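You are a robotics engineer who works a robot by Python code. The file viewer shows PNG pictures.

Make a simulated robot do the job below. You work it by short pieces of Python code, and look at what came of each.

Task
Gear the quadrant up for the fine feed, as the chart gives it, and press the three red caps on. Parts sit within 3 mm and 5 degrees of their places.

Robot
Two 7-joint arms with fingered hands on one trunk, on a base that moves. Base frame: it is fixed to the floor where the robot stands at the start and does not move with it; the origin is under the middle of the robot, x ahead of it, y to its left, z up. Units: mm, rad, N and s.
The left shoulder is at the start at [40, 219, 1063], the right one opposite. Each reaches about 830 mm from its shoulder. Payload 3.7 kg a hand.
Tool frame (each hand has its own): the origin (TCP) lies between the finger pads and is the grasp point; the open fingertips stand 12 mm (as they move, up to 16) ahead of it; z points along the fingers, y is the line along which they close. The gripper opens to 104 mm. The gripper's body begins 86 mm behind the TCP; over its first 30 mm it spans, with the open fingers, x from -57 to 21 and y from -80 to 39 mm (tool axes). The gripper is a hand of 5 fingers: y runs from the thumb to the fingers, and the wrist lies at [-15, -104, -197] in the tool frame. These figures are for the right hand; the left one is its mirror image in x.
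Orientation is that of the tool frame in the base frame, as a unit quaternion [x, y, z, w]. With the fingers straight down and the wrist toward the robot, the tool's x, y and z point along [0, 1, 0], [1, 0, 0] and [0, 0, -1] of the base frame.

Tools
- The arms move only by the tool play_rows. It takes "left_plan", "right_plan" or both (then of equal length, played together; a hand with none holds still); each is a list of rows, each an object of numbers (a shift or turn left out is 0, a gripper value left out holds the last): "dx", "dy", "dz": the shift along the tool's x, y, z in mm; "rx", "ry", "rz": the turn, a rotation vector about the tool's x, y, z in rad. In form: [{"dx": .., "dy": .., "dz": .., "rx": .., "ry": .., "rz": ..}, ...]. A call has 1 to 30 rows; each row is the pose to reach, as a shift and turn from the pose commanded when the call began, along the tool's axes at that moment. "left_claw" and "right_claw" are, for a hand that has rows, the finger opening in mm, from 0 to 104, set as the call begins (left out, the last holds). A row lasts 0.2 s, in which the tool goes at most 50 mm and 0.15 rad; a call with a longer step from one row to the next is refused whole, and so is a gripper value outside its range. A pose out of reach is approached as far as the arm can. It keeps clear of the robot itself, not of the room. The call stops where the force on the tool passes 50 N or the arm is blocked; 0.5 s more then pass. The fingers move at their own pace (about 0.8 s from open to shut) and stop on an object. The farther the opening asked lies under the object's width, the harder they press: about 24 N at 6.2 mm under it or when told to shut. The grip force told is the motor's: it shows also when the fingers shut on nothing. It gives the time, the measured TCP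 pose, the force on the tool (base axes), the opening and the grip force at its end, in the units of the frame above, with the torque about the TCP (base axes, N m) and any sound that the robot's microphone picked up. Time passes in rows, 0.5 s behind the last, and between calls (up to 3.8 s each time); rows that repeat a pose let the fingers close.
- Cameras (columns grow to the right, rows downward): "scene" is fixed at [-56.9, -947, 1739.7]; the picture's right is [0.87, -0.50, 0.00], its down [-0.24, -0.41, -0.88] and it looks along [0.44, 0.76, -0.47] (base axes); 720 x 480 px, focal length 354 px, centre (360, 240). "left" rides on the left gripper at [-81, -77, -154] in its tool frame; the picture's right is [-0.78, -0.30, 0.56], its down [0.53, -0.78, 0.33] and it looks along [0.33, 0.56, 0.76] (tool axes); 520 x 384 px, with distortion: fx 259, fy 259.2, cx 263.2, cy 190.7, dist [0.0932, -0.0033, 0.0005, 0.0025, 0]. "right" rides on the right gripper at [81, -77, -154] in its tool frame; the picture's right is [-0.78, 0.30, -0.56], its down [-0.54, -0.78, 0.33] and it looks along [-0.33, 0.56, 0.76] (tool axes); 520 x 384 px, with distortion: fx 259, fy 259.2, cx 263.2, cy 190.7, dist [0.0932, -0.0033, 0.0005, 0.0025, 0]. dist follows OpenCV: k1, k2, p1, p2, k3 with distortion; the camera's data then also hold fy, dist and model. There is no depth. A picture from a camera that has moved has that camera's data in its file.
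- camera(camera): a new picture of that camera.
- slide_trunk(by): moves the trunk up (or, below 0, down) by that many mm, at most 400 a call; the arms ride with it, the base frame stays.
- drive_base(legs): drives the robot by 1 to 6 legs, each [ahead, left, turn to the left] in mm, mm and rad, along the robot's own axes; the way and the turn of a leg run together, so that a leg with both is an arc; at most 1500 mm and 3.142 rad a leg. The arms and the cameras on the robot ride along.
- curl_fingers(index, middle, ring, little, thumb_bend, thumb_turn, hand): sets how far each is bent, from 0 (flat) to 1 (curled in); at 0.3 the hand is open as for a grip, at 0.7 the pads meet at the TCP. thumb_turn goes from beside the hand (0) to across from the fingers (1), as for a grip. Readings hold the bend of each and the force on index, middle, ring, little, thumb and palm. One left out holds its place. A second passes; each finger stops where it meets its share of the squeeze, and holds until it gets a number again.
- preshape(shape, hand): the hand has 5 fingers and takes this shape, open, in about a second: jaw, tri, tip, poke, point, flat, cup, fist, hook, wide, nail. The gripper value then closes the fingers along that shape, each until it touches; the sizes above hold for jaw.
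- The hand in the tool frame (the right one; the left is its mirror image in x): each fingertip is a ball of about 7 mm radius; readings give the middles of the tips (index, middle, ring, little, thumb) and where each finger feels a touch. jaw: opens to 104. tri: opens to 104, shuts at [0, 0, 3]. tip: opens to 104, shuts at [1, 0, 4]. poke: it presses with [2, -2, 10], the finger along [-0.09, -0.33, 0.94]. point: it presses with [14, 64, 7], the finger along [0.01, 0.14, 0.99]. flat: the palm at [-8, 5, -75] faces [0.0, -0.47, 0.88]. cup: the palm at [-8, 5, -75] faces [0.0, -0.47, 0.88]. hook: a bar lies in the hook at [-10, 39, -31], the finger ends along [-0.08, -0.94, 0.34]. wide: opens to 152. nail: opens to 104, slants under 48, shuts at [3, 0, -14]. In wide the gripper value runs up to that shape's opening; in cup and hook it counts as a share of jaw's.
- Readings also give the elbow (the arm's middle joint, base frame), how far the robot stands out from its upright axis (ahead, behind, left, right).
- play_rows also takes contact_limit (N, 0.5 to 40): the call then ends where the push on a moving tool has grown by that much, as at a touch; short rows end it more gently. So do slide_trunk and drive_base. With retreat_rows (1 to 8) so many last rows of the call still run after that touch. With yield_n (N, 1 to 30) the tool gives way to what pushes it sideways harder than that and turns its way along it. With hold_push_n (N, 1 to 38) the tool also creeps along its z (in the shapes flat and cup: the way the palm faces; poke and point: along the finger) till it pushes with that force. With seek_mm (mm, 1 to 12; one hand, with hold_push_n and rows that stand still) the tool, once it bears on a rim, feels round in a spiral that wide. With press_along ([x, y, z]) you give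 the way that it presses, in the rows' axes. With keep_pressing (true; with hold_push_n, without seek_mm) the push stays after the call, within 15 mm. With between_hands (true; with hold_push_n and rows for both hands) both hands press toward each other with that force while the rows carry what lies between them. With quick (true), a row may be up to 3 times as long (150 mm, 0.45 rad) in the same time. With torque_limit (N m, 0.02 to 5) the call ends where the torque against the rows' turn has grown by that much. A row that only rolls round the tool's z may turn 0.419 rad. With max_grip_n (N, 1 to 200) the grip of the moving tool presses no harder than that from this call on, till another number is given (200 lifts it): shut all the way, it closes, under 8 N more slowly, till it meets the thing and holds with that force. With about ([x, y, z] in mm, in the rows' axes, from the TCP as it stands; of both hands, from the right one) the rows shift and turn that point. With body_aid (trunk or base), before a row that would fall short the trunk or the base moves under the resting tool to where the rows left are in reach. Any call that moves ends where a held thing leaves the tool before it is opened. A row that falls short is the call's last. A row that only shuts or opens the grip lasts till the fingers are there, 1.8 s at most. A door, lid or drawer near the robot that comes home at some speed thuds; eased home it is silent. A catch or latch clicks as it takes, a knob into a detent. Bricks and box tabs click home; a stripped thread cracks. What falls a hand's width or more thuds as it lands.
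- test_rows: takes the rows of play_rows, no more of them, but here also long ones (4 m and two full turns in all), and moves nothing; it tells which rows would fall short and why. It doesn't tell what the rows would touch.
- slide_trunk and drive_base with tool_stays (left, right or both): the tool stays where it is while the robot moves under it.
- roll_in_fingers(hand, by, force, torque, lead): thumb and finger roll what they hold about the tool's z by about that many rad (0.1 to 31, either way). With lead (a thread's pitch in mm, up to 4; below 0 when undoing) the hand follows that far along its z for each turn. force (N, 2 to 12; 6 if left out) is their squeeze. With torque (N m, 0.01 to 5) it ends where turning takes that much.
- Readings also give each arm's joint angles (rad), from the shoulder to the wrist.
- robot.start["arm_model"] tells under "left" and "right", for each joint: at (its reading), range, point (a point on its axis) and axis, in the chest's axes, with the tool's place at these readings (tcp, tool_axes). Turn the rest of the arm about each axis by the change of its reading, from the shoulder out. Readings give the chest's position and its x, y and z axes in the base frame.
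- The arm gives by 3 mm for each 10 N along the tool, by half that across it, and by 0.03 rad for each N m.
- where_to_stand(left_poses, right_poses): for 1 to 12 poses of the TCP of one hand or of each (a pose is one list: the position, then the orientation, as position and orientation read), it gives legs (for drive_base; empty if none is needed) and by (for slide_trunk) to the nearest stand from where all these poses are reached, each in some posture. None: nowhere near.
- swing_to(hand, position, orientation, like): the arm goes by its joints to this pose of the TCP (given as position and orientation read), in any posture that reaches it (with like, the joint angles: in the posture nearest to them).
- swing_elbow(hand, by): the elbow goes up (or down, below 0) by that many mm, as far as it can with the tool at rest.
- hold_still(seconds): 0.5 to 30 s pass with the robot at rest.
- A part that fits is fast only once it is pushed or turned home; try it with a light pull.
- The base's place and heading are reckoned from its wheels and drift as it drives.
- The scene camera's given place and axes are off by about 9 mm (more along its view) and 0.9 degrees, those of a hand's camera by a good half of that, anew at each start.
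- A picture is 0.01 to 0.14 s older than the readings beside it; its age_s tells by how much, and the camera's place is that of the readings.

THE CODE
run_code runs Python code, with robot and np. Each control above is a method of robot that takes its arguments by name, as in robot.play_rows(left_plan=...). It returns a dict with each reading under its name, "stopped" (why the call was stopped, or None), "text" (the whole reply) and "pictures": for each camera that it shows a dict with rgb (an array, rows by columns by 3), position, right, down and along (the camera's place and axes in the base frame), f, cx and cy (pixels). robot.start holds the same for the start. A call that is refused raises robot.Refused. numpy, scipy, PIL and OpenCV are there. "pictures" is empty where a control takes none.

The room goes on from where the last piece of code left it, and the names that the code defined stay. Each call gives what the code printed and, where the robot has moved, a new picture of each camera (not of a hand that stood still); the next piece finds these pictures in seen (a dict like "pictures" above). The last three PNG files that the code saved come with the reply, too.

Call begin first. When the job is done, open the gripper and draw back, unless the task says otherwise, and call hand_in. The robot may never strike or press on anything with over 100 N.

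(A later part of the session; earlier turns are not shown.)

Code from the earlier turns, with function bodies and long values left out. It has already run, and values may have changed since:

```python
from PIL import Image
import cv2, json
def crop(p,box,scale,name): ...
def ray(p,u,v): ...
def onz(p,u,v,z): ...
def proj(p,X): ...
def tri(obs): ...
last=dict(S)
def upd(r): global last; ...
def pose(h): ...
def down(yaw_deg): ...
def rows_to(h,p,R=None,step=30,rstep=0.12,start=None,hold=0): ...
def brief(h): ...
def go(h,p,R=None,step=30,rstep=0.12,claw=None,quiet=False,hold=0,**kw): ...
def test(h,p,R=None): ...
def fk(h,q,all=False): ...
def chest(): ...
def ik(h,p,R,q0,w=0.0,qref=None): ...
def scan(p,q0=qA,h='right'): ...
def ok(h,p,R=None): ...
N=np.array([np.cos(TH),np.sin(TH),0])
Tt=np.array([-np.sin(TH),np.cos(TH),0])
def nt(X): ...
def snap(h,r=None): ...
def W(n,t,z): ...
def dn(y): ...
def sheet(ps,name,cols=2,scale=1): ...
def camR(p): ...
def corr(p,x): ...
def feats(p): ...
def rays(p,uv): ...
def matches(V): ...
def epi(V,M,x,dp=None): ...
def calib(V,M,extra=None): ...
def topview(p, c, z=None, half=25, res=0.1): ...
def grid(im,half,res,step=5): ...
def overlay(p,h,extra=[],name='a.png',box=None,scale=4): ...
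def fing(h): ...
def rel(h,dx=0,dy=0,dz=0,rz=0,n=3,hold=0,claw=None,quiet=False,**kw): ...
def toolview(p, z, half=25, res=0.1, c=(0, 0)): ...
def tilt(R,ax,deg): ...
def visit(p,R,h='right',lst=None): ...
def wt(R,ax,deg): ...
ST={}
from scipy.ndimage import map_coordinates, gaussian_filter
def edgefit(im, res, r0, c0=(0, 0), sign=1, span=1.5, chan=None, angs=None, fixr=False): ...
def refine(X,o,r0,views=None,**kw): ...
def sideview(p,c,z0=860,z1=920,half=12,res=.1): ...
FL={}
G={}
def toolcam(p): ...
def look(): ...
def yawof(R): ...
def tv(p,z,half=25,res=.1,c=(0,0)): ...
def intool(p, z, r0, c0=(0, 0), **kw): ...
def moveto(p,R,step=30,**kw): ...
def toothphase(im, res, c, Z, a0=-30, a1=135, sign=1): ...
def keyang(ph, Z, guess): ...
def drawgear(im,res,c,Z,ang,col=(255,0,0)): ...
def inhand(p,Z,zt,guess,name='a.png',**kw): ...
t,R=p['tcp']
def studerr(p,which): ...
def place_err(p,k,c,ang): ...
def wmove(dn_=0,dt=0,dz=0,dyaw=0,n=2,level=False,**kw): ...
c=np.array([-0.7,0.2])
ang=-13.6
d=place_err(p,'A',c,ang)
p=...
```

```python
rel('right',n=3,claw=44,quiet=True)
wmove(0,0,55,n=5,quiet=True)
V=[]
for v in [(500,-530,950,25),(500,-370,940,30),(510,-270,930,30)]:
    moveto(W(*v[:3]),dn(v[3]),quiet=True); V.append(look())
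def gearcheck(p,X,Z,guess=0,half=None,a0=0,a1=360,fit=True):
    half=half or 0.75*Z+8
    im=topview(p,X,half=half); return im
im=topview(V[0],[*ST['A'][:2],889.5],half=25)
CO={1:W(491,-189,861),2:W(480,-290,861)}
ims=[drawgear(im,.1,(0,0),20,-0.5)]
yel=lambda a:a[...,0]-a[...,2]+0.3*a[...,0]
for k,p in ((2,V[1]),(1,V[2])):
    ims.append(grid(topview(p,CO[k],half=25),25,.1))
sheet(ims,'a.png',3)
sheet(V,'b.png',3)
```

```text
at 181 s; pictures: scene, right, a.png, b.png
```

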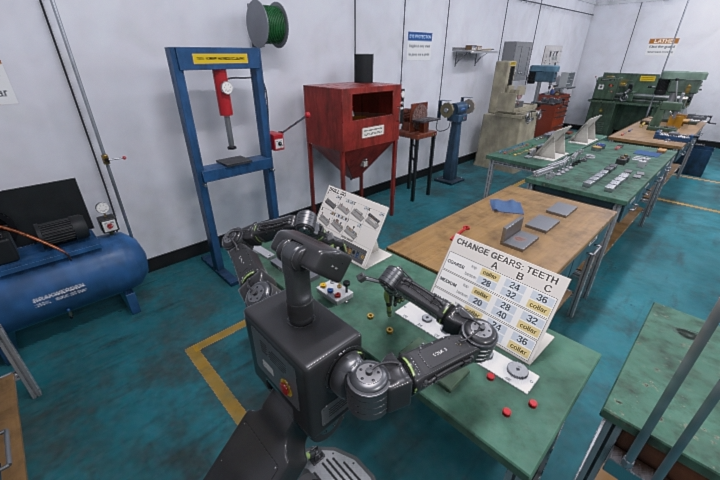

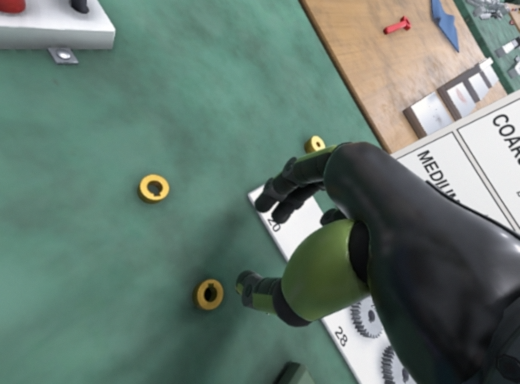

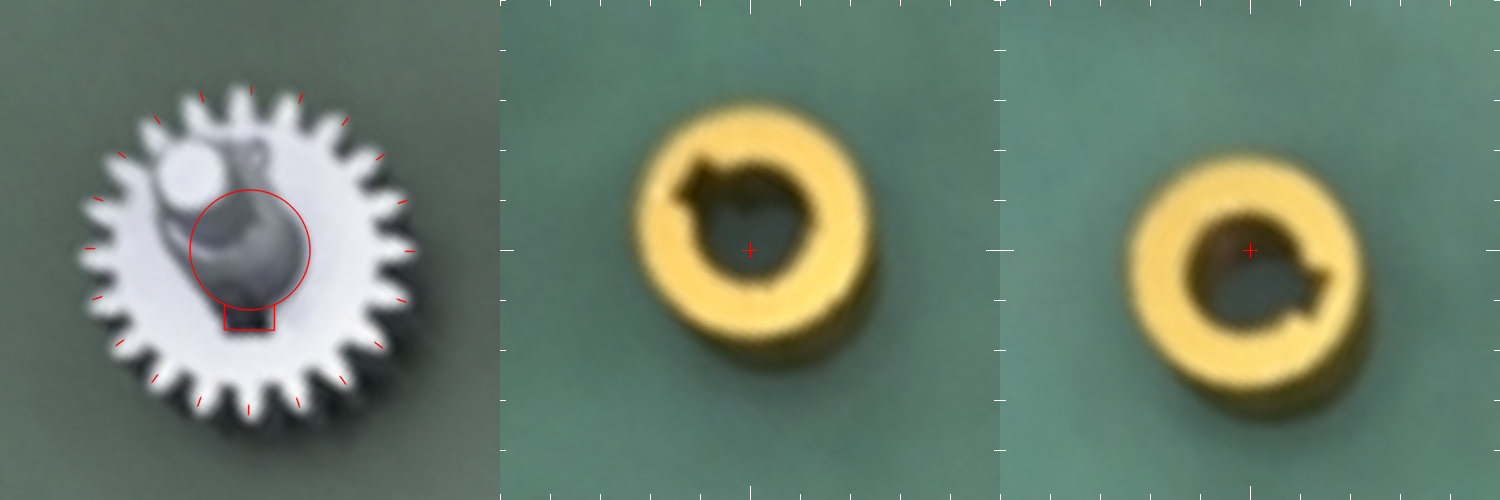

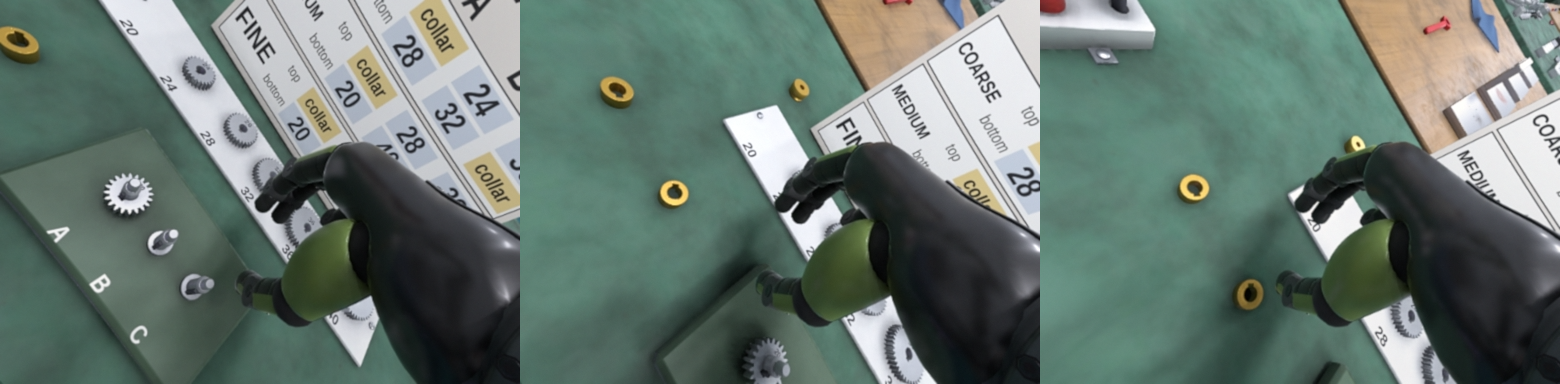

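```python
if ok('left',W(430,90,1060),dn(0)): go('left',W(430,90,1060),dn(0),quiet=True)
def collarfit(im,res=.1,c0=(0,0),guess=None,angs=None):
    c,r,e=edgefit(im,res,6,c0=c0,sign=-1,span=2.5,chan=lambda a:a[...,0],angs=angs)
    g=gaussian_filter(im[...,0].astype(float),1.0); n=g.shape[0]
    A=np.radians(np.arange(0,360,1.0)); v=0
    for rr in (6.7,7.0,7.3):
        v=v+map_coordinates(g,[n/2-.5-(c[1]+rr*np.sin(A))/res,n/2-.5+(c[0]+rr*np.cos(A))/res],order=1)/3
    s=gaussian_filter(v,8,mode='wrap'); 
    if guess is not None:
        s=s+1000*(np.abs((np.arange(360)-270-guess+180)%360-180)>25)
    k=int(np.argmin(s)); vv=np.roll(v,180-k)
    ends=[]
    for sg in(-1,1):
        seg=vv[180::sg][:45]; hi=np.median(seg[30:45]); lo=np.min(seg[:18]); th=(hi+lo)/2
        j=np.where(seg<th)[0].max(); ends.append(sg*(j+.5))
    ang=(k+np.mean(ends)-270+180)%360-180
    return c,r,ang,ends[1]-ends[0]
for k,p in ((2,V[1]),(1,V[2])):
    cc,r,a,w=collarfit(topview(p,CO[k],half=25),c0=(0,3 if k==2 else -2)); print(k,cc,r,a,w); CO[k]=CO[k]-cc[0]*Tt+cc[1]*N
print(nt(CO[1]),nt(CO[2]))
rel('right',n=2,claw=38,quiet=True)
moveto(CO[1]+[0,0,60],dn(86),quiet=True)
moveto(CO[1]+[0,0,22],dn(86),step=12)
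p=look(); t,R=p['tcp']; zt=t[2]-861; print(nt(t),yawof(R),last['right_joint angles'])
im=tv(p,zt); cc,r,a,w=collarfit(im); print(cc,r,a,w)
sheet([grid(im,25,.1),drawgear(im,.1,cc,0,a)],'a.png')
```

```text
2 [0.23534609 2.83675242] 6.105248053401248 -124.0 43.0
1 [-0.4601995  -2.30559363] 6.075370672646478 73.0 41.0
[ 488.7 -188.5  861. ] [ 482.8 -290.2  861. ]
right pos [519.6 -60.9 883.2] yaw 100.9 z [-0.006 -0.005 -1.   ] F [0.7, -0.7, 0.6] T [0.03, -0.02, -0.02] gap 36.2 grip 0.0 stopped: None
[ 488.2 -189.3  883.2] 86.30490274727919 [1.414, 0.187, -1.363, 1.655, 1.489, -1.117, -0.089]
[0.35271939 1.43490415] 5.95696008318469 -17.5 28.0
at 187 s; pictures: scene, right, left, a.png
```

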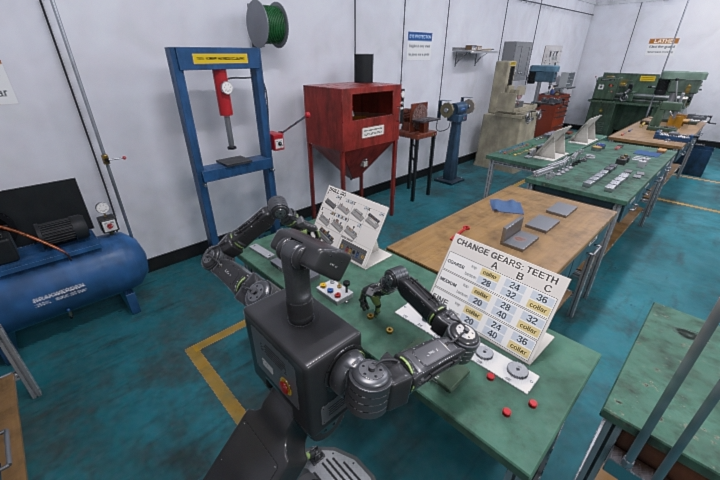

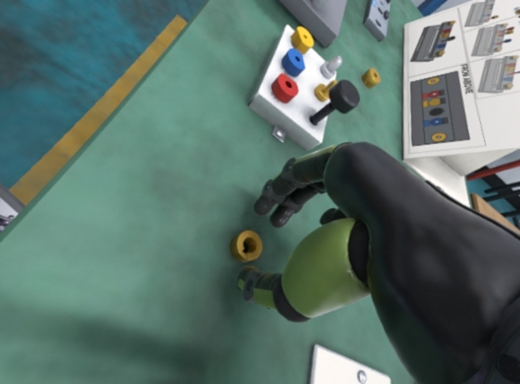

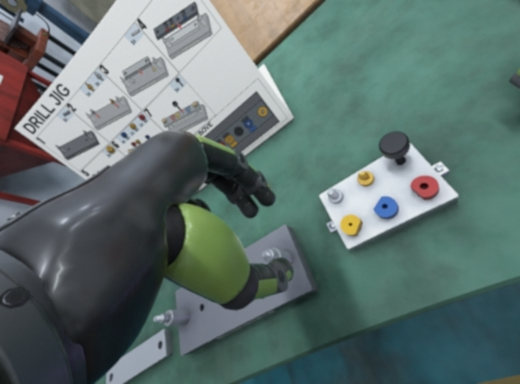

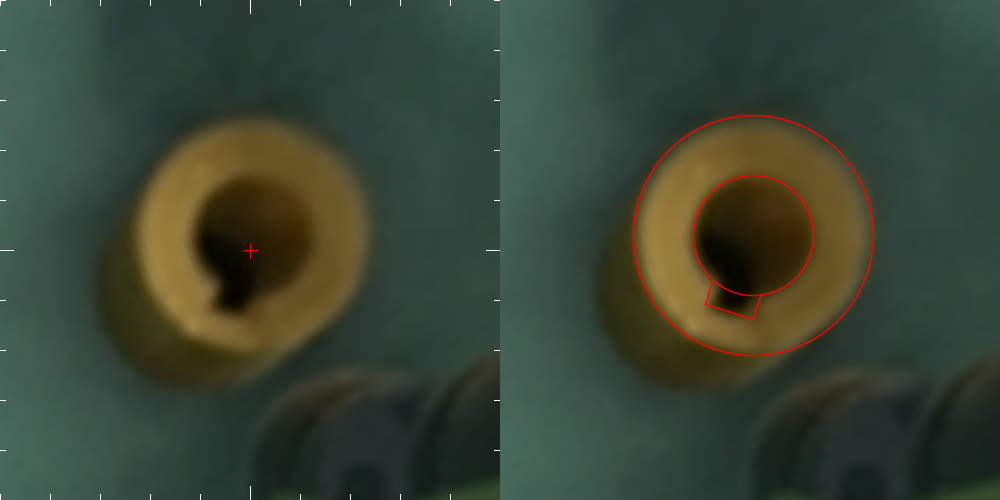

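```python
rel('right',dx=-0.3,dy=0.2,dz=14,n=4,quiet=True)
r=rel('right',dz=14,n=14,contact_limit=2.0)
p=look(); t,R=p['tcp']; print(nt(t),yawof(R))
im=tv(p,1.4); cc,r,a,w=collarfit(im,guess=-13); print(cc,r,a,w)
ims=[drawgear(im,.1,cc,0,a)]
if abs(cc[0])>0.9 or abs(cc[1]-1)>1.5:
    rel('right',dx=-cc[0],dy=cc[1]-1,n=1,quiet=True)
rel('right',n=3,claw=23)
rel('right',n=3,claw=16)
rel('right',dz=-15,n=4,hold=2)
p=look(); t,R=p['tcp']; print(nt(t),yawof(R))
im=tv(p,1.4); cc,r,a,w=collarfit(im,guess=-13); print(cc,r,a,w)
sheet(ims+[im,drawgear(im,.1,cc,0,a)],'a.png',3)
```

```text
right pos [521.3 -59.5 862.2] yaw 100.9 z [-0.005 -0.007 -1.   ] F [0.1, 0.2, -0.1] T [-0.01, 0.0, 0.01] gap 38.2 grip 0.1 stopped: stopped in row 10 (right hand): the force on the tool changed by as much as was asked; the commanded pose now lies on the row's line, as far along as the tool got
 tips [[8.7, 25.3, 4.3], [-9.0, 26.1, 4.4]] [0.3, -27.8, 2.6] ff [0.0, 0.3, 0.1, 0.0, 0.2, 0.1] touch None
[ 489.6 -188.6  862.3] 86.21303128636313
[-0.00766058  0.96750757] 5.928653557547674 -18.0 27.0
right pos [521.2 -59.2 862.2] yaw 100.8 z [-0.006 -0.005 -1.   ] F [-0.4, 0.5, 1.2] T [0.0, 0.01, 0.0] gap 20.7 grip 5.6 stopped: None
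 tips [[9.5, 16.9, 3.4], [-8.7, 16.2, 4.0]] [1.0, -13.5, 1.5] ff [4.7, 4.8, 0.0, 0.1, 8.0, 0.0] touch [[5.2, 13.1, 5.1], [-6.8, 12.5, 3.0], None, None, [0.0, -7.3, 2.3]]
right pos [521.2 -59.3 862.4] yaw 100.8 z [-0.005 -0.007 -1.   ] F [-0.7, -0.2, 0.5] T [0.03, 0.0, 0.0] gap 18.7 grip 12.9 stopped: None
 tips [[8.9, 15.2, 4.9], [-9.6, 15.9, 3.2]] [0.1, -13.1, 1.6] ff [6.6, 7.4, 0.1, 0.1, 12.6, 0.0] touch [[5.6, 12.5, 3.5], [-7.1, 11.3, 2.7], None, None, [0.0, -8.8, 2.3]]
right pos [519.4 -59.5 877.8] yaw 100.8 z [-0.005 -0.007 -1.   ] F [-0.1, -0.3, 1.0] T [0.04, -0.01, -0.03] gap 18.7 grip 11.4 stopped: None
 tips [[8.9, 15.2, 4.9], [-9.6, 15.9, 3.2]] [0.9, -13.9, 2.5] ff [4.5, 6.1, 0.1, 0.1, 9.9, 0.1] touch [[6.8, 11.8, 4.1], [-6.4, 11.8, 2.7], None, None, [-0.1, -9.1, 1.4]]
[ 489.2 -188.2  877.6] 86.17224355745562
[0.57251302 1.87473302] 6.0177168176583615 -15.0 39.0
at 195 s; pictures: scene, right, a.png
```

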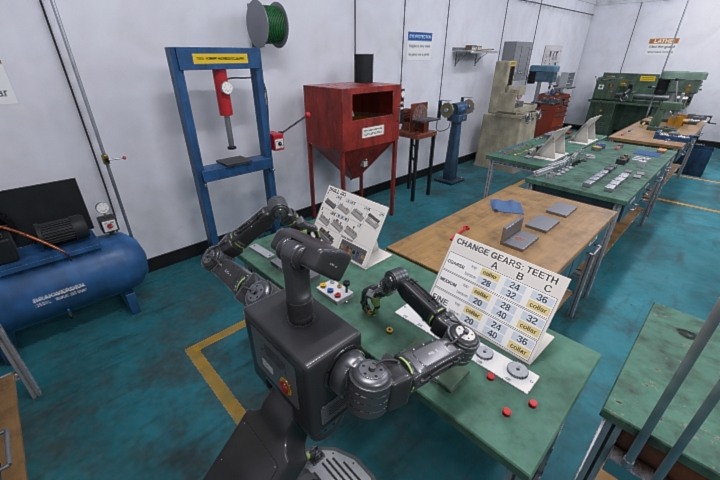

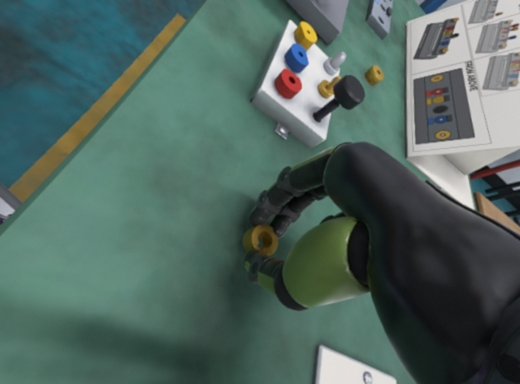

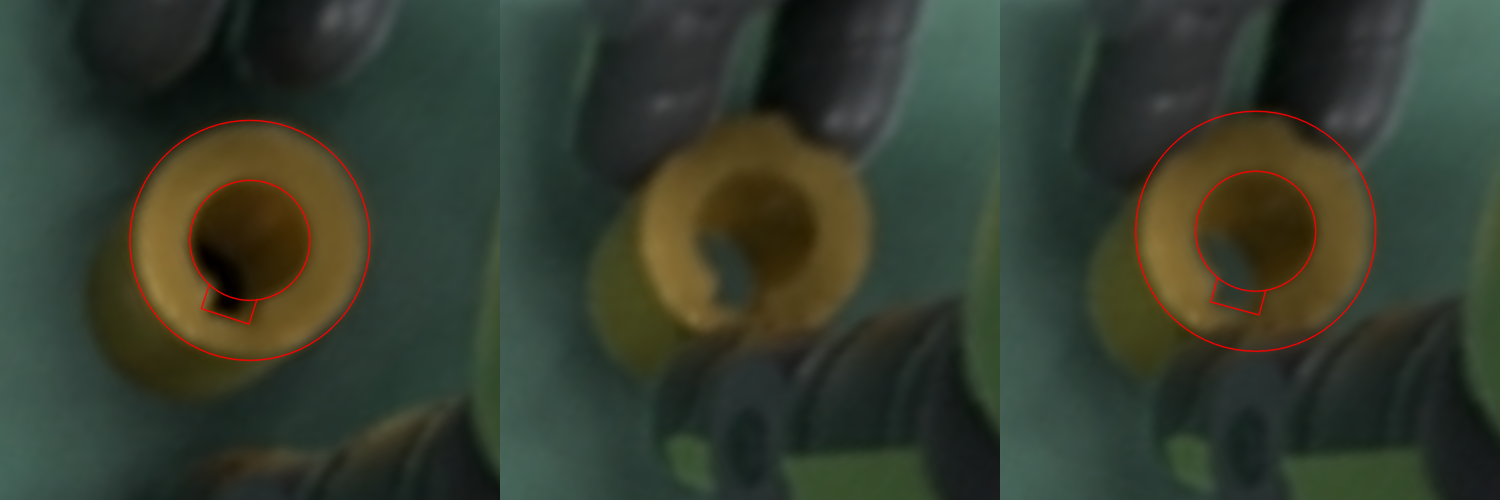

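```python
wmove(0,0,40,n=3,quiet=True)
moveto(W(598,-275,915),dn(15),step=20,quiet=True)
p=look(); t,R=p['tcp']; print(nt(t),yawof(R)); fing('right')
im=tv(p,1.4,half=16,res=.05)
cc=np.array([0.57,1.87])
sheet([im,drawgear(im,.05,cc,0,-13)],'a.png',2)
```

```text
[ 597.6 -274.7  915.3] 14.886309960616755
 tips [[8.9, 15.2, 4.9], [-8.4, 16.5, 2.9]] [-0.1, -14.7, 2.5] ff [3.7, 5.5, 0.0, 0.0, 8.1, 0.1] touch None
at 199 s; pictures: scene, right, a.png
```

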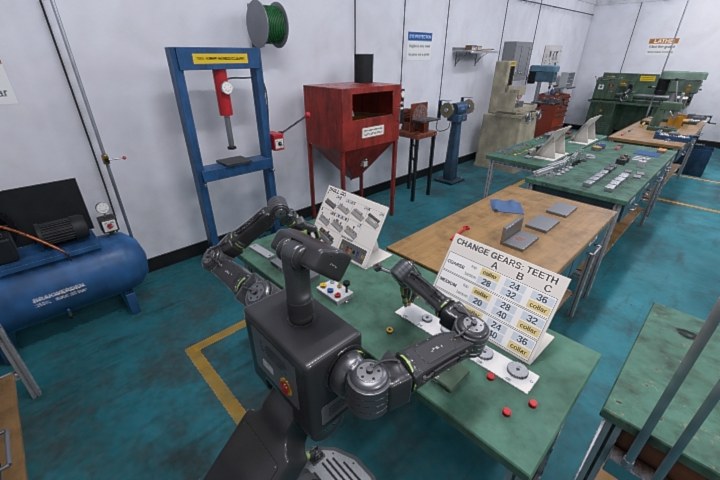

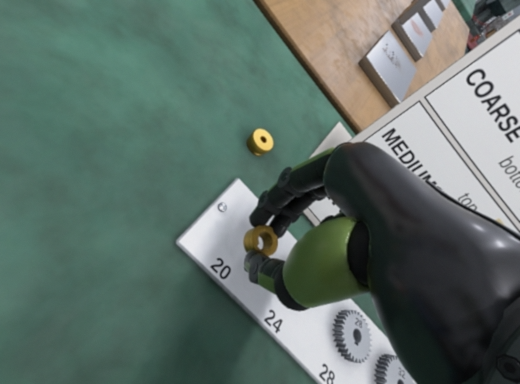

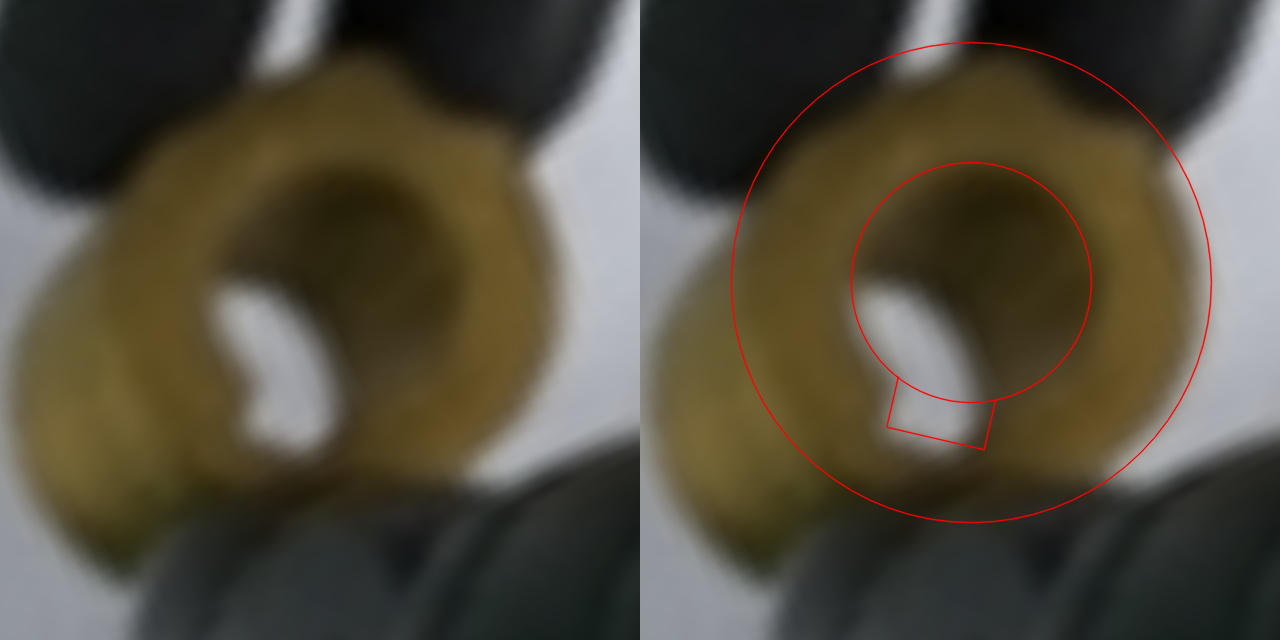

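```python
c=np.array([-0.6,1.6]); ang=-13.5
moveto(W(590,-290,950),dn(13),step=20,quiet=True)
R=dn(13); tgt=ST['C']-R.apply([c[0],c[1],0]); tgt[2]=950
moveto(tgt,R,step=25,quiet=True)
p=look(); d=place_err(p,'C',c,ang)
wmove(d[0],d[1],931-p['tcp'][0][2],-0.5-(yawof(p['tcp'][1])+ang),n=4,level=True)
p=look(); d=place_err(p,'C',c,ang); print(studerr(p,[('A','top'),('B','top'),('B','fl'),('C','fl')]))
sheet([grid(topview(p,X,half=20),20,.1) for X in (ST['A'],ST['B'],FL['C'])]+[drawgear(tv(p,1.4,20),.1,(-c[0],c[1]),0,ang)],'a.png',4)
```

```text
z 949.8  need dn -1.24 dt 0.21  key now -0.47  tilt [0.08 0.24]
right pos [ 582.9 -397.8  931.1] yaw 27.6 z [-0.005 -0.004 -1.   ] F [-0.5, -0.5, -0.7] T [-0.01, 0.03, 0.0] gap 18.9 grip 11.3 stopped: None
 tips [[9.0, 14.7, 2.5], [-9.3, 16.2, 3.1]] [-0.5, -13.8, 2.4] ff [4.6, 6.4, 0.1, 0.0, 10.0, 0.0] touch [[6.2, 11.2, 2.9], [-7.0, 11.8, 2.4], None, None, [0.4, -8.5, 2.1]]
z 930.8  need dn 0.12 dt -0.35  key now -0.48  tilt [-0.36 -0.18]
[('A', 'top', 'dn -0.56 dt -0.38 e 0.10'), ('B', 'top', 'dn -0.66 dt -0.22 e 0.07'), ('B', 'fl', 'dn -0.53 dt -0.14 e 0.17'), ('C', 'fl', 'dn -0.66 dt -0.25 e 0.29')]
at 205 s; pictures: scene, right, a.png
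```

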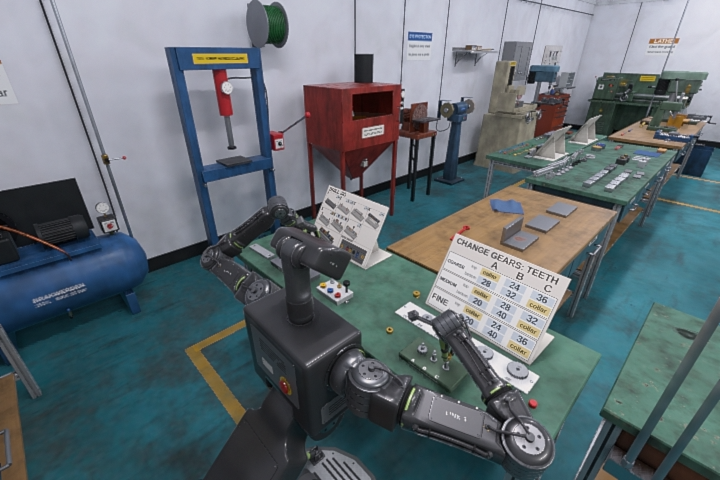

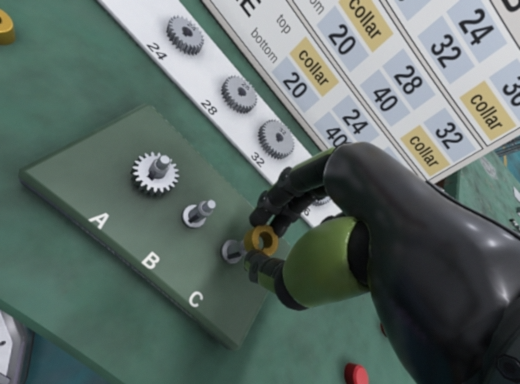

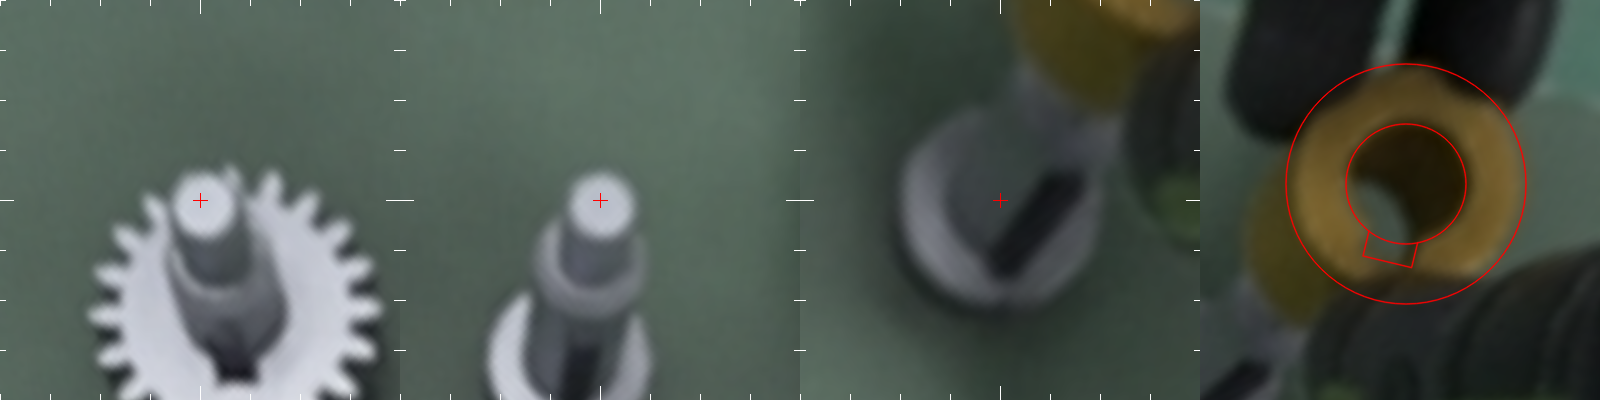

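```python
wmove(-0.5,-0.5,-11,n=6,contact_limit=3)
p=look(); place_err(p,'C',c,ang)
if not last['stopped']:
    wmove(0,0,-32,n=28,contact_limit=3)
    p=look(); place_err(p,'C',c,ang)
im=tv(p,1.4,20); sheet([im,drawgear(im,.1,(-c[0],c[1]),0,ang)],'a.png',2,1.5)
```

```text
right pos [ 580.6 -399.1  920.1] yaw 27.6 z [-0.005 -0.004 -1.   ] F [-0.1, 0.9, -1.7] T [-0.01, -0.02, 0.02] gap 18.4 grip 7.5 stopped: None
 tips [[7.8, 15.5, 3.6], [-9.3, 16.2, 3.1]] [0.3, -14.8, 2.3] ff [3.6, 4.8, 0.0, 0.0, 6.8, 0.0] touch [[4.8, 12.0, 4.0], [-6.4, 12.4, 3.8], None, None, [-0.3, -9.5, 2.0]]
z 919.8  need dn 1.38 dt 0.38  key now -0.49  tilt [-0.32 -0.19]
right pos [ 582.  -398.   893.1] yaw 27.6 z [-0.003 -0.005 -1.   ] F [-1.3, 0.2, 2.6] T [-0.01, 0.01, -0.01] gap 16.7 grip 9.8 stopped: stopped in row 28 (right hand): the force on the tool changed by as much as was asked; the commanded pose now lies on the row's line, as far along as the tool got
 tips [[7.8, 15.5, 3.6], [-9.3, 16.2, 3.1]] [0.2, -15.8, 2.8] ff [3.8, 5.7, 0.0, 0.0, 8.3, 0.0] touch [[4.8, 12.1, 3.8], [-7.2, 11.5, 3.2], None, None, [0.0, -10.1, 2.6]]
z 892.7  need dn 0.65 dt -0.32  key now -0.48  tilt [-0.28 -0.18]
at 212 s; pictures: scene, right, a.png
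```

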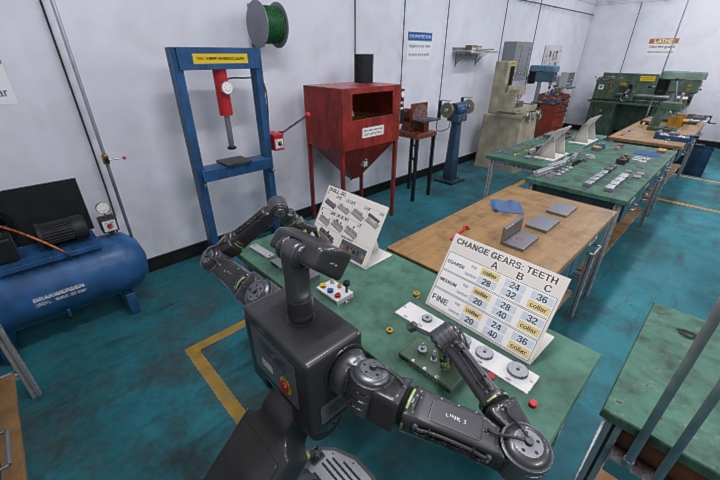

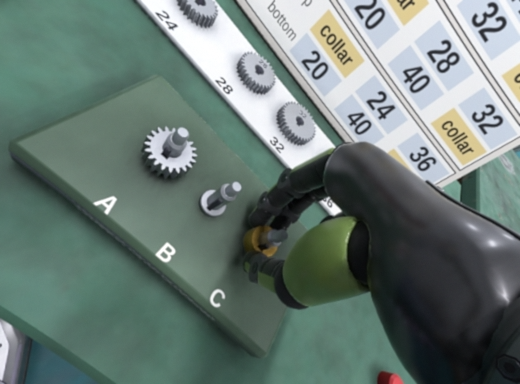

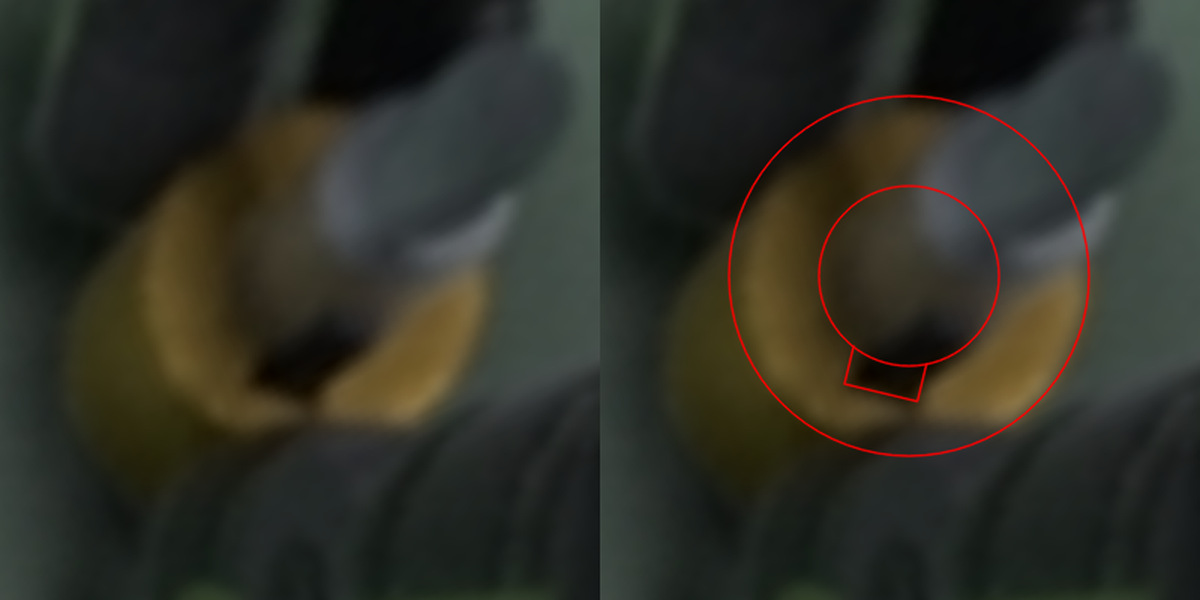

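```python
rel('right',n=3,claw=38,quiet=True)
wmove(0,0,55,n=5,quiet=True)
moveto(W(505,-580,950),dn(20),quiet=True,claw=76); p=look()
ims=[drawgear(topview(p,[*ST['C'][:2],889.5],half=40),.1,(0,0),0,-0.5)]
moveto(W(628.8,-687,940),dn(16),quiet=True)
moveto(W(628.8,-687,888),dn(16),step=12)
p=look(); t,R=p['tcp']; print(nt(t),yawof(R),R.inv().apply(G[40]-t))
zt=t[2]-866.5
print(intool(p,zt,6,sign=-1,span=3))
sheet(ims+[grid(tv(p,zt,40),40,.1)],'a.png')
```

```text
right pos [ 781.5 -506.1  889.3] yaw 30.9 z [-0.    -0.004 -1.   ] F [-0.4, 1.2, 0.3] T [0.0, -0.01, 0.02] gap 75.2 grip 0.0 stopped: None
[ 628.9 -687.1  888. ] 16.312867339544198 [ 0.21935821  0.05185251 22.61973374]
(array([-0.56320535, -0.08959493]), np.float64(5.969552361948969), np.float64(0.09679637883252035))
at 221 s; pictures: scene, right, a.png
```

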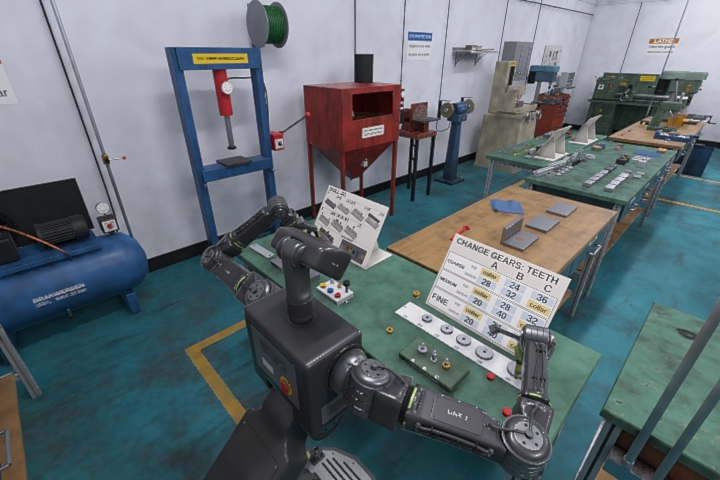

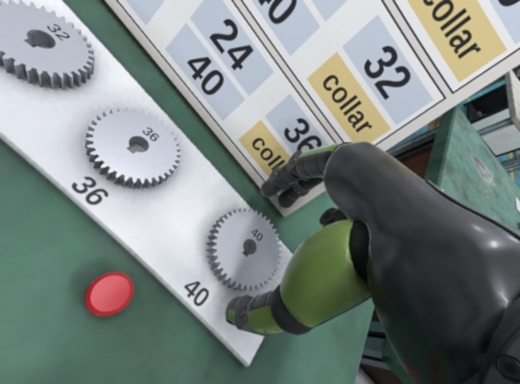

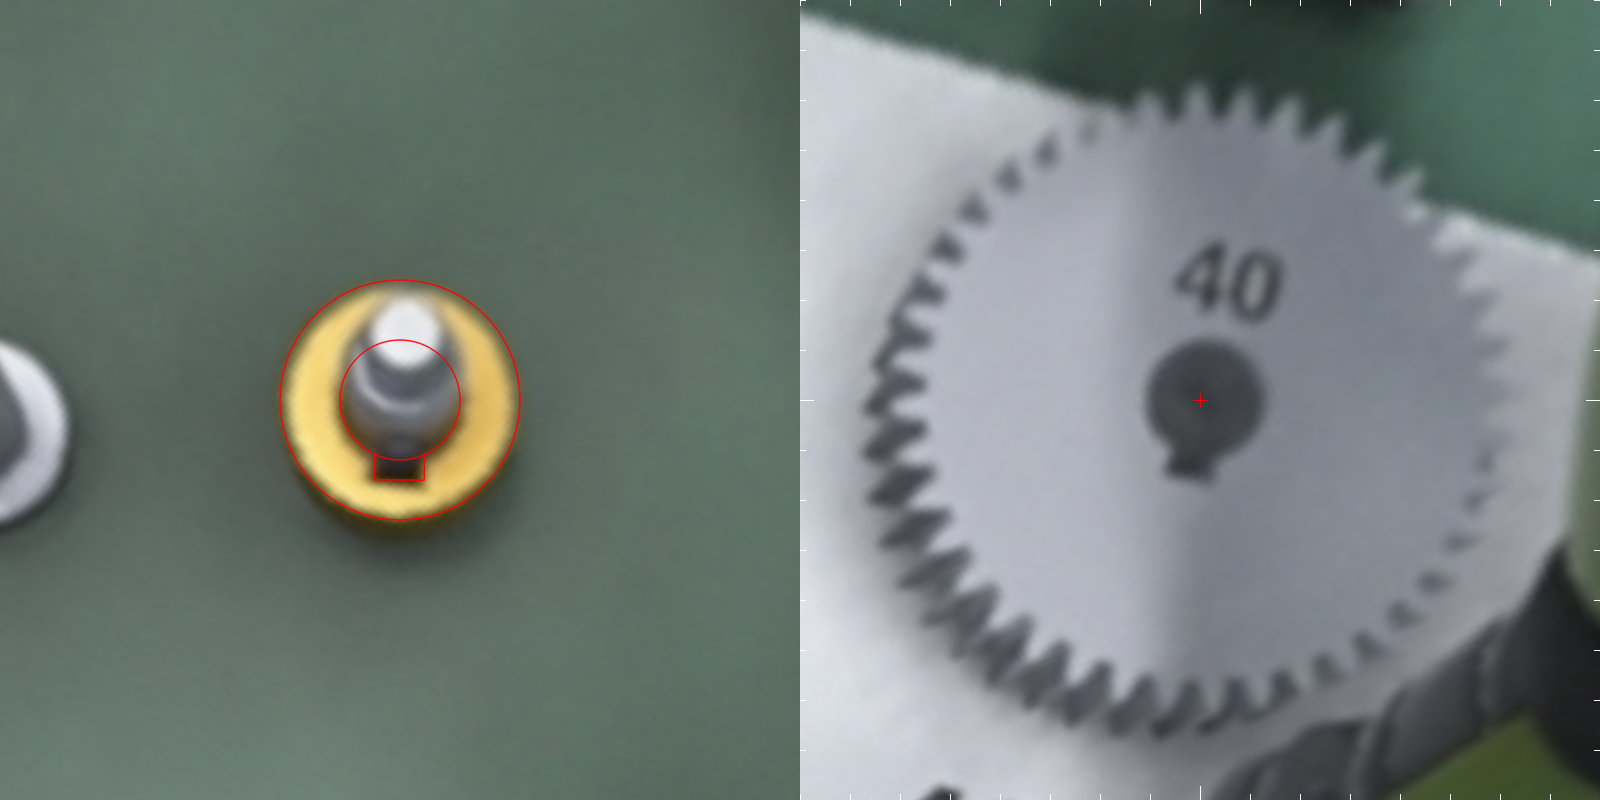

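```python
rel('right',dx=-0.5,dy=-0.3,dz=14,n=4,quiet=True)
r=rel('right',dz=9,n=10,contact_limit=1.8)
p=look(); t,R=p['tcp']; print(nt(t),yawof(R))
print(intool(p,t[2]-866.5,6,sign=-1,span=3))
rel('right',n=3,claw=63)
rel('right',n=3,claw=56)
```

```text
right pos [ 782.9 -506.3  866.6] yaw 30.9 z [-0.003 -0.005 -1.   ] F [-0.2, 0.1, -0.6] T [0.02, 0.0, 0.01] gap 75.0 grip 0.1 stopped: stopped in row 10 (right hand): the force on the tool changed by as much as was asked; the commanded pose now lies on the row's line, as far along as the tool got
 tips [[9.5, 45.1, 3.7], [-9.1, 45.1, 2.7]] [0.0, -46.1, 3.5] ff [0.0, 0.0, 0.0, 0.0, 0.1, 0.0] touch None
[ 628.9 -687.8  866.5] 16.3768329624538
(array([-0.19911788,  0.13422099]), np.float64(5.942647090876266), np.float64(0.12112543006341214))
right pos [ 782.1 -505.5  867.5] yaw 30.9 z [-0.003 -0.005 -1.   ] F [1.8, 1.1, 2.2] T [-0.05, 0.04, -0.04] gap 60.0 grip 0.9 stopped: None
 tips [[8.1, 37.8, 3.9], [-9.3, 38.3, 4.3]] [0.5, -36.8, 3.3] ff [0.8, 1.3, 0.0, 0.0, 2.7, 0.1] touch [[9.9, 36.7, 7.8], [-8.7, 31.7, 3.8], None, None, [2.9, -38.5, 9.7]]
right pos [ 782.6 -505.5  867.7] yaw 31.0 z [ 0.001 -0.007 -1.   ] F [2.9, -0.3, 3.6] T [-0.05, 0.11, -0.07] gap 57.9 grip 7.9 stopped: None
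 tips [[8.8, 38.2, 3.9], [-9.3, 38.3, 4.3]] [-0.3, -34.9, 2.8] ff [3.2, 4.5, 0.0, 0.0, 9.3, 0.0] touch [[10.3, 36.3, 8.2], [-8.8, 33.3, 3.9], None, None, [0.4, -33.5, 6.7]]
at 228 s; pictures: scene, right
```

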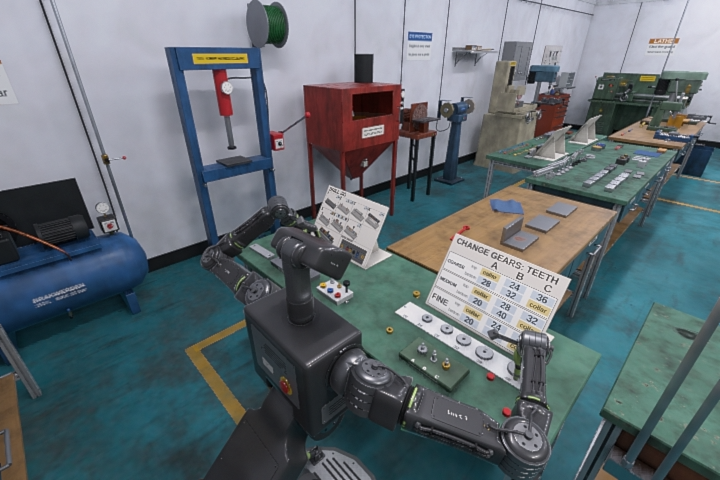

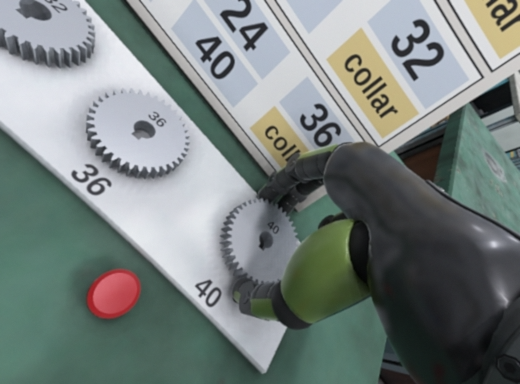

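```python
rel('right',n=3,claw=68,quiet=True)
rel('right',dz=-1.3,n=1,quiet=True)
rel('right',n=3,claw=62)
rel('right',n=3,claw=54)
p0=look(); print(nt(p0['tcp'][0]))
zt=p0['tcp'][0][2]-866.5
print(intool(p0,zt,6,sign=-1,span=3))
```

```text
right pos [ 781.5 -506.6  867.6] yaw 30.9 z [-0.002 -0.003 -1.   ] F [-0.2, -0.7, 0.7] T [0.01, -0.03, 0.0] gap 62.6 grip 0.0 stopped: None
 tips [[8.5, 38.2, 3.3], [-8.0, 38.4, 3.4]] [-0.1, -39.3, 3.4] ff [0.8, 0.5, 0.1, 0.1, 0.0, 0.1] touch [[12.1, 39.2, 11.2], [-6.2, 32.3, 3.7], None, None, None]
right pos [ 781.4 -506.3  867.8] yaw 30.9 z [-0.002 -0.003 -1.   ] F [0.5, 0.3, 0.3] T [0.04, 0.01, -0.02] gap 56.1 grip 7.4 stopped: None
 tips [[9.1, 35.7, 3.6], [-9.5, 35.2, 4.8]] [0.7, -35.6, 3.3] ff [3.3, 4.1, 0.0, 0.0, 6.7, 0.0] touch [[8.2, 31.1, 4.5], [-7.7, 31.8, 4.4], None, None, [0.4, -32.0, 2.6]]
[ 628.3 -687.   867.9]
(array([-1.36895608,  0.63813208]), np.float64(6.003281282205011), np.float64(0.07503398533026218))
at 234 s; pictures: scene
```

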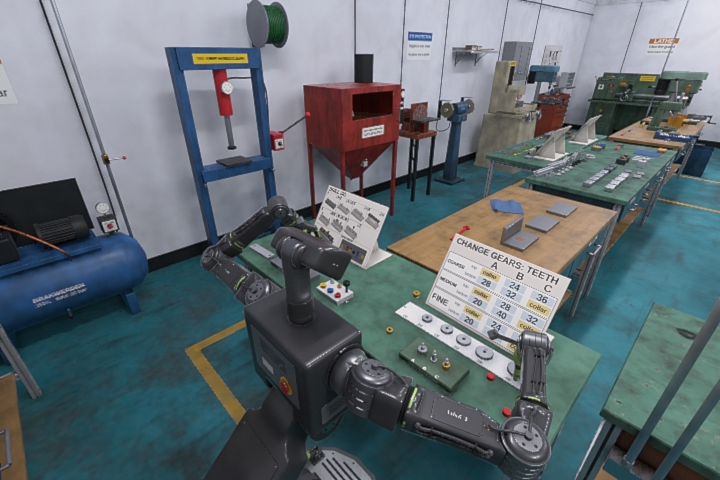

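```python
rel('right',n=3,claw=51)
p0=look()
rel('right',dz=-10,n=5,hold=4)
p=look(); t,R=p['tcp']; print(nt(t),yawof(R),last.get('right_mean force'))
print(intool(p0,1.4,6,sign=-1,span=2),intool(p,1.4,6,sign=-1,span=2))
sheet([grid(tv(q,1.4,40),40,.1) for q in (p0,p)],'a.png')
```

```text
right pos [ 781.3 -506.6  867.7] yaw 30.9 z [-0.002 -0.003 -1.   ] F [0.0, 1.4, -0.5] T [0.0, -0.02, 0.01] gap 54.0 grip 11.5 stopped: None
 tips [[9.4, 35.1, 3.9], [-9.5, 35.2, 4.8]] [0.3, -35.2, 2.6] ff [7.8, 8.7, 0.0, 0.0, 15.4, 0.1] touch [[8.0, 30.7, 4.1], [-7.9, 32.5, 5.0], None, None, [-0.2, -30.0, 3.0]]
right pos [ 780.4 -505.5  876.9] yaw 30.9 z [-0.002 -0.003 -1.   ] F [-0.4, -0.9, -3.2] T [-0.02, -0.03, 0.0] gap 54.2 grip 13.0 stopped: None
 tips [[9.4, 35.1, 3.9], [-9.5, 35.2, 4.8]] [0.3, -35.2, 2.6] ff [6.2, 7.6, 0.0, 0.0, 14.2, 0.0] touch [[8.7, 31.3, 4.3], [-9.7, 31.2, 4.1], None, None, [-0.4, -31.1, 3.0]]
[ 627.8 -686.9  877.2] 16.358535481125106 [-0.06, -0.15, -2.48]
(array([-1.23989024,  0.59545622]), np.float64(5.961341739295425), np.float64(0.07666531477693095)) (array([-1.27076119,  0.2272277 ]), np.float64(5.848627013121427), np.float64(0.1205113250788572))
at 237 s; pictures: scene, right, a.png
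```

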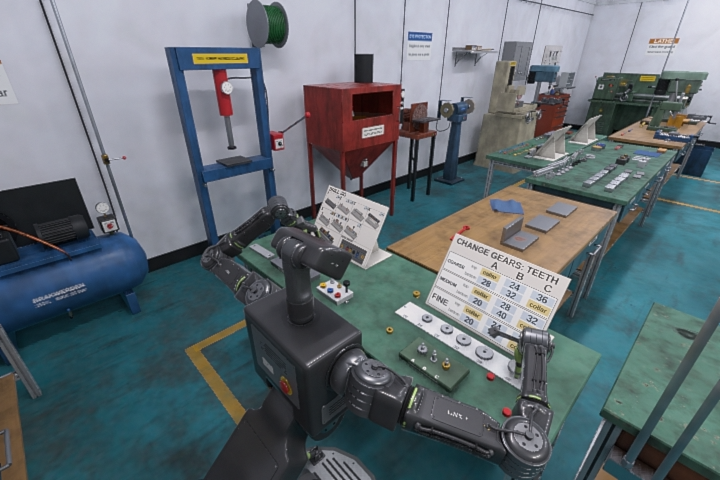

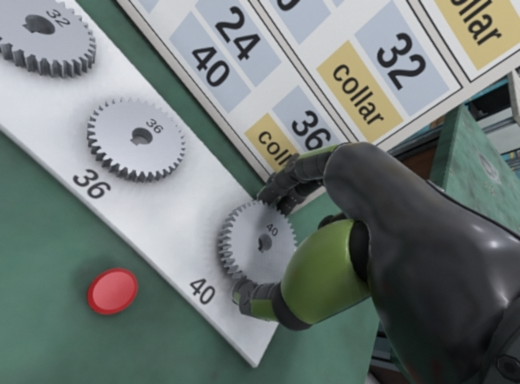

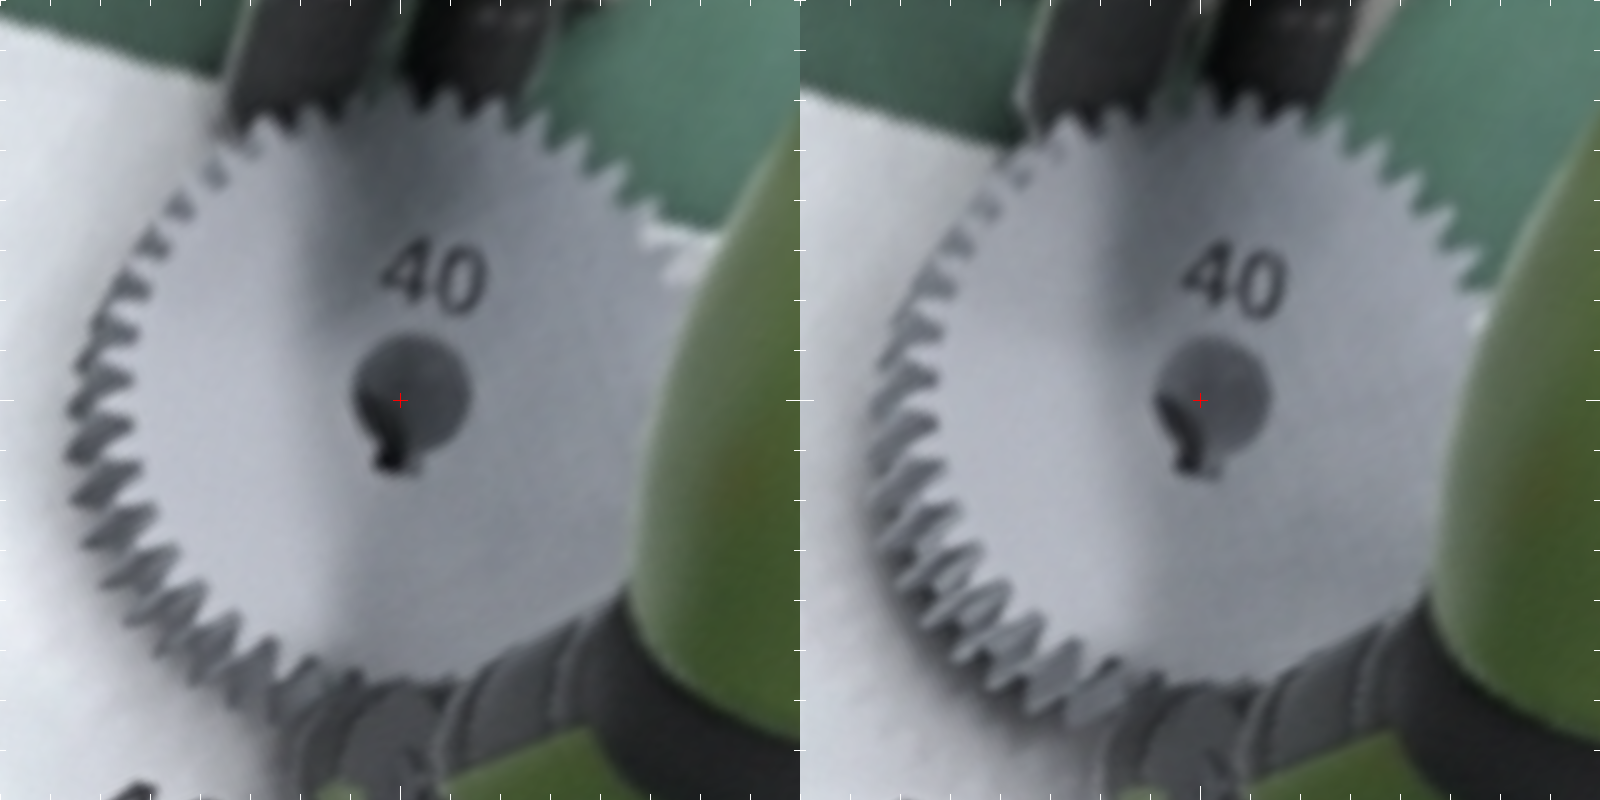

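```python
moveto(W(615,-680,950),dn(16),step=15,quiet=True)
moveto(W(465.6,-486.8,948),dn(11),step=18,quiet=True)
p=look(); fing('right')
c,ang=inhand(p,40,1.6,-12,a0=25,a1=215)
d=place_err(p,'B',c,ang); print(studerr(p,[('A','top')]))
im=topview(p,[*ST['A'][:2],889.5],half=25); Image.fromarray(drawgear(im,.1,(0,0),20,1.2)).save('b.png')
```

```text
tips [[9.4, 35.1, 3.9], [-9.5, 35.2, 4.8]] [0.3, -35.2, 2.6] ff [6.3, 7.5, 0.0, 0.0, 14.1, 0.0] touch None
centre [-1.2   0.28] r 5.84 e 0.11 key -12.58 amp 14.7
z 948.3  need dn -2.22 dt -2.11  key now -1.27  tilt [0.24 0.18]
[('A', 'top', 'dn -0.52 dt 0.16 e 0.22')]
at 241 s; pictures: scene, right, a.png, b.png
```

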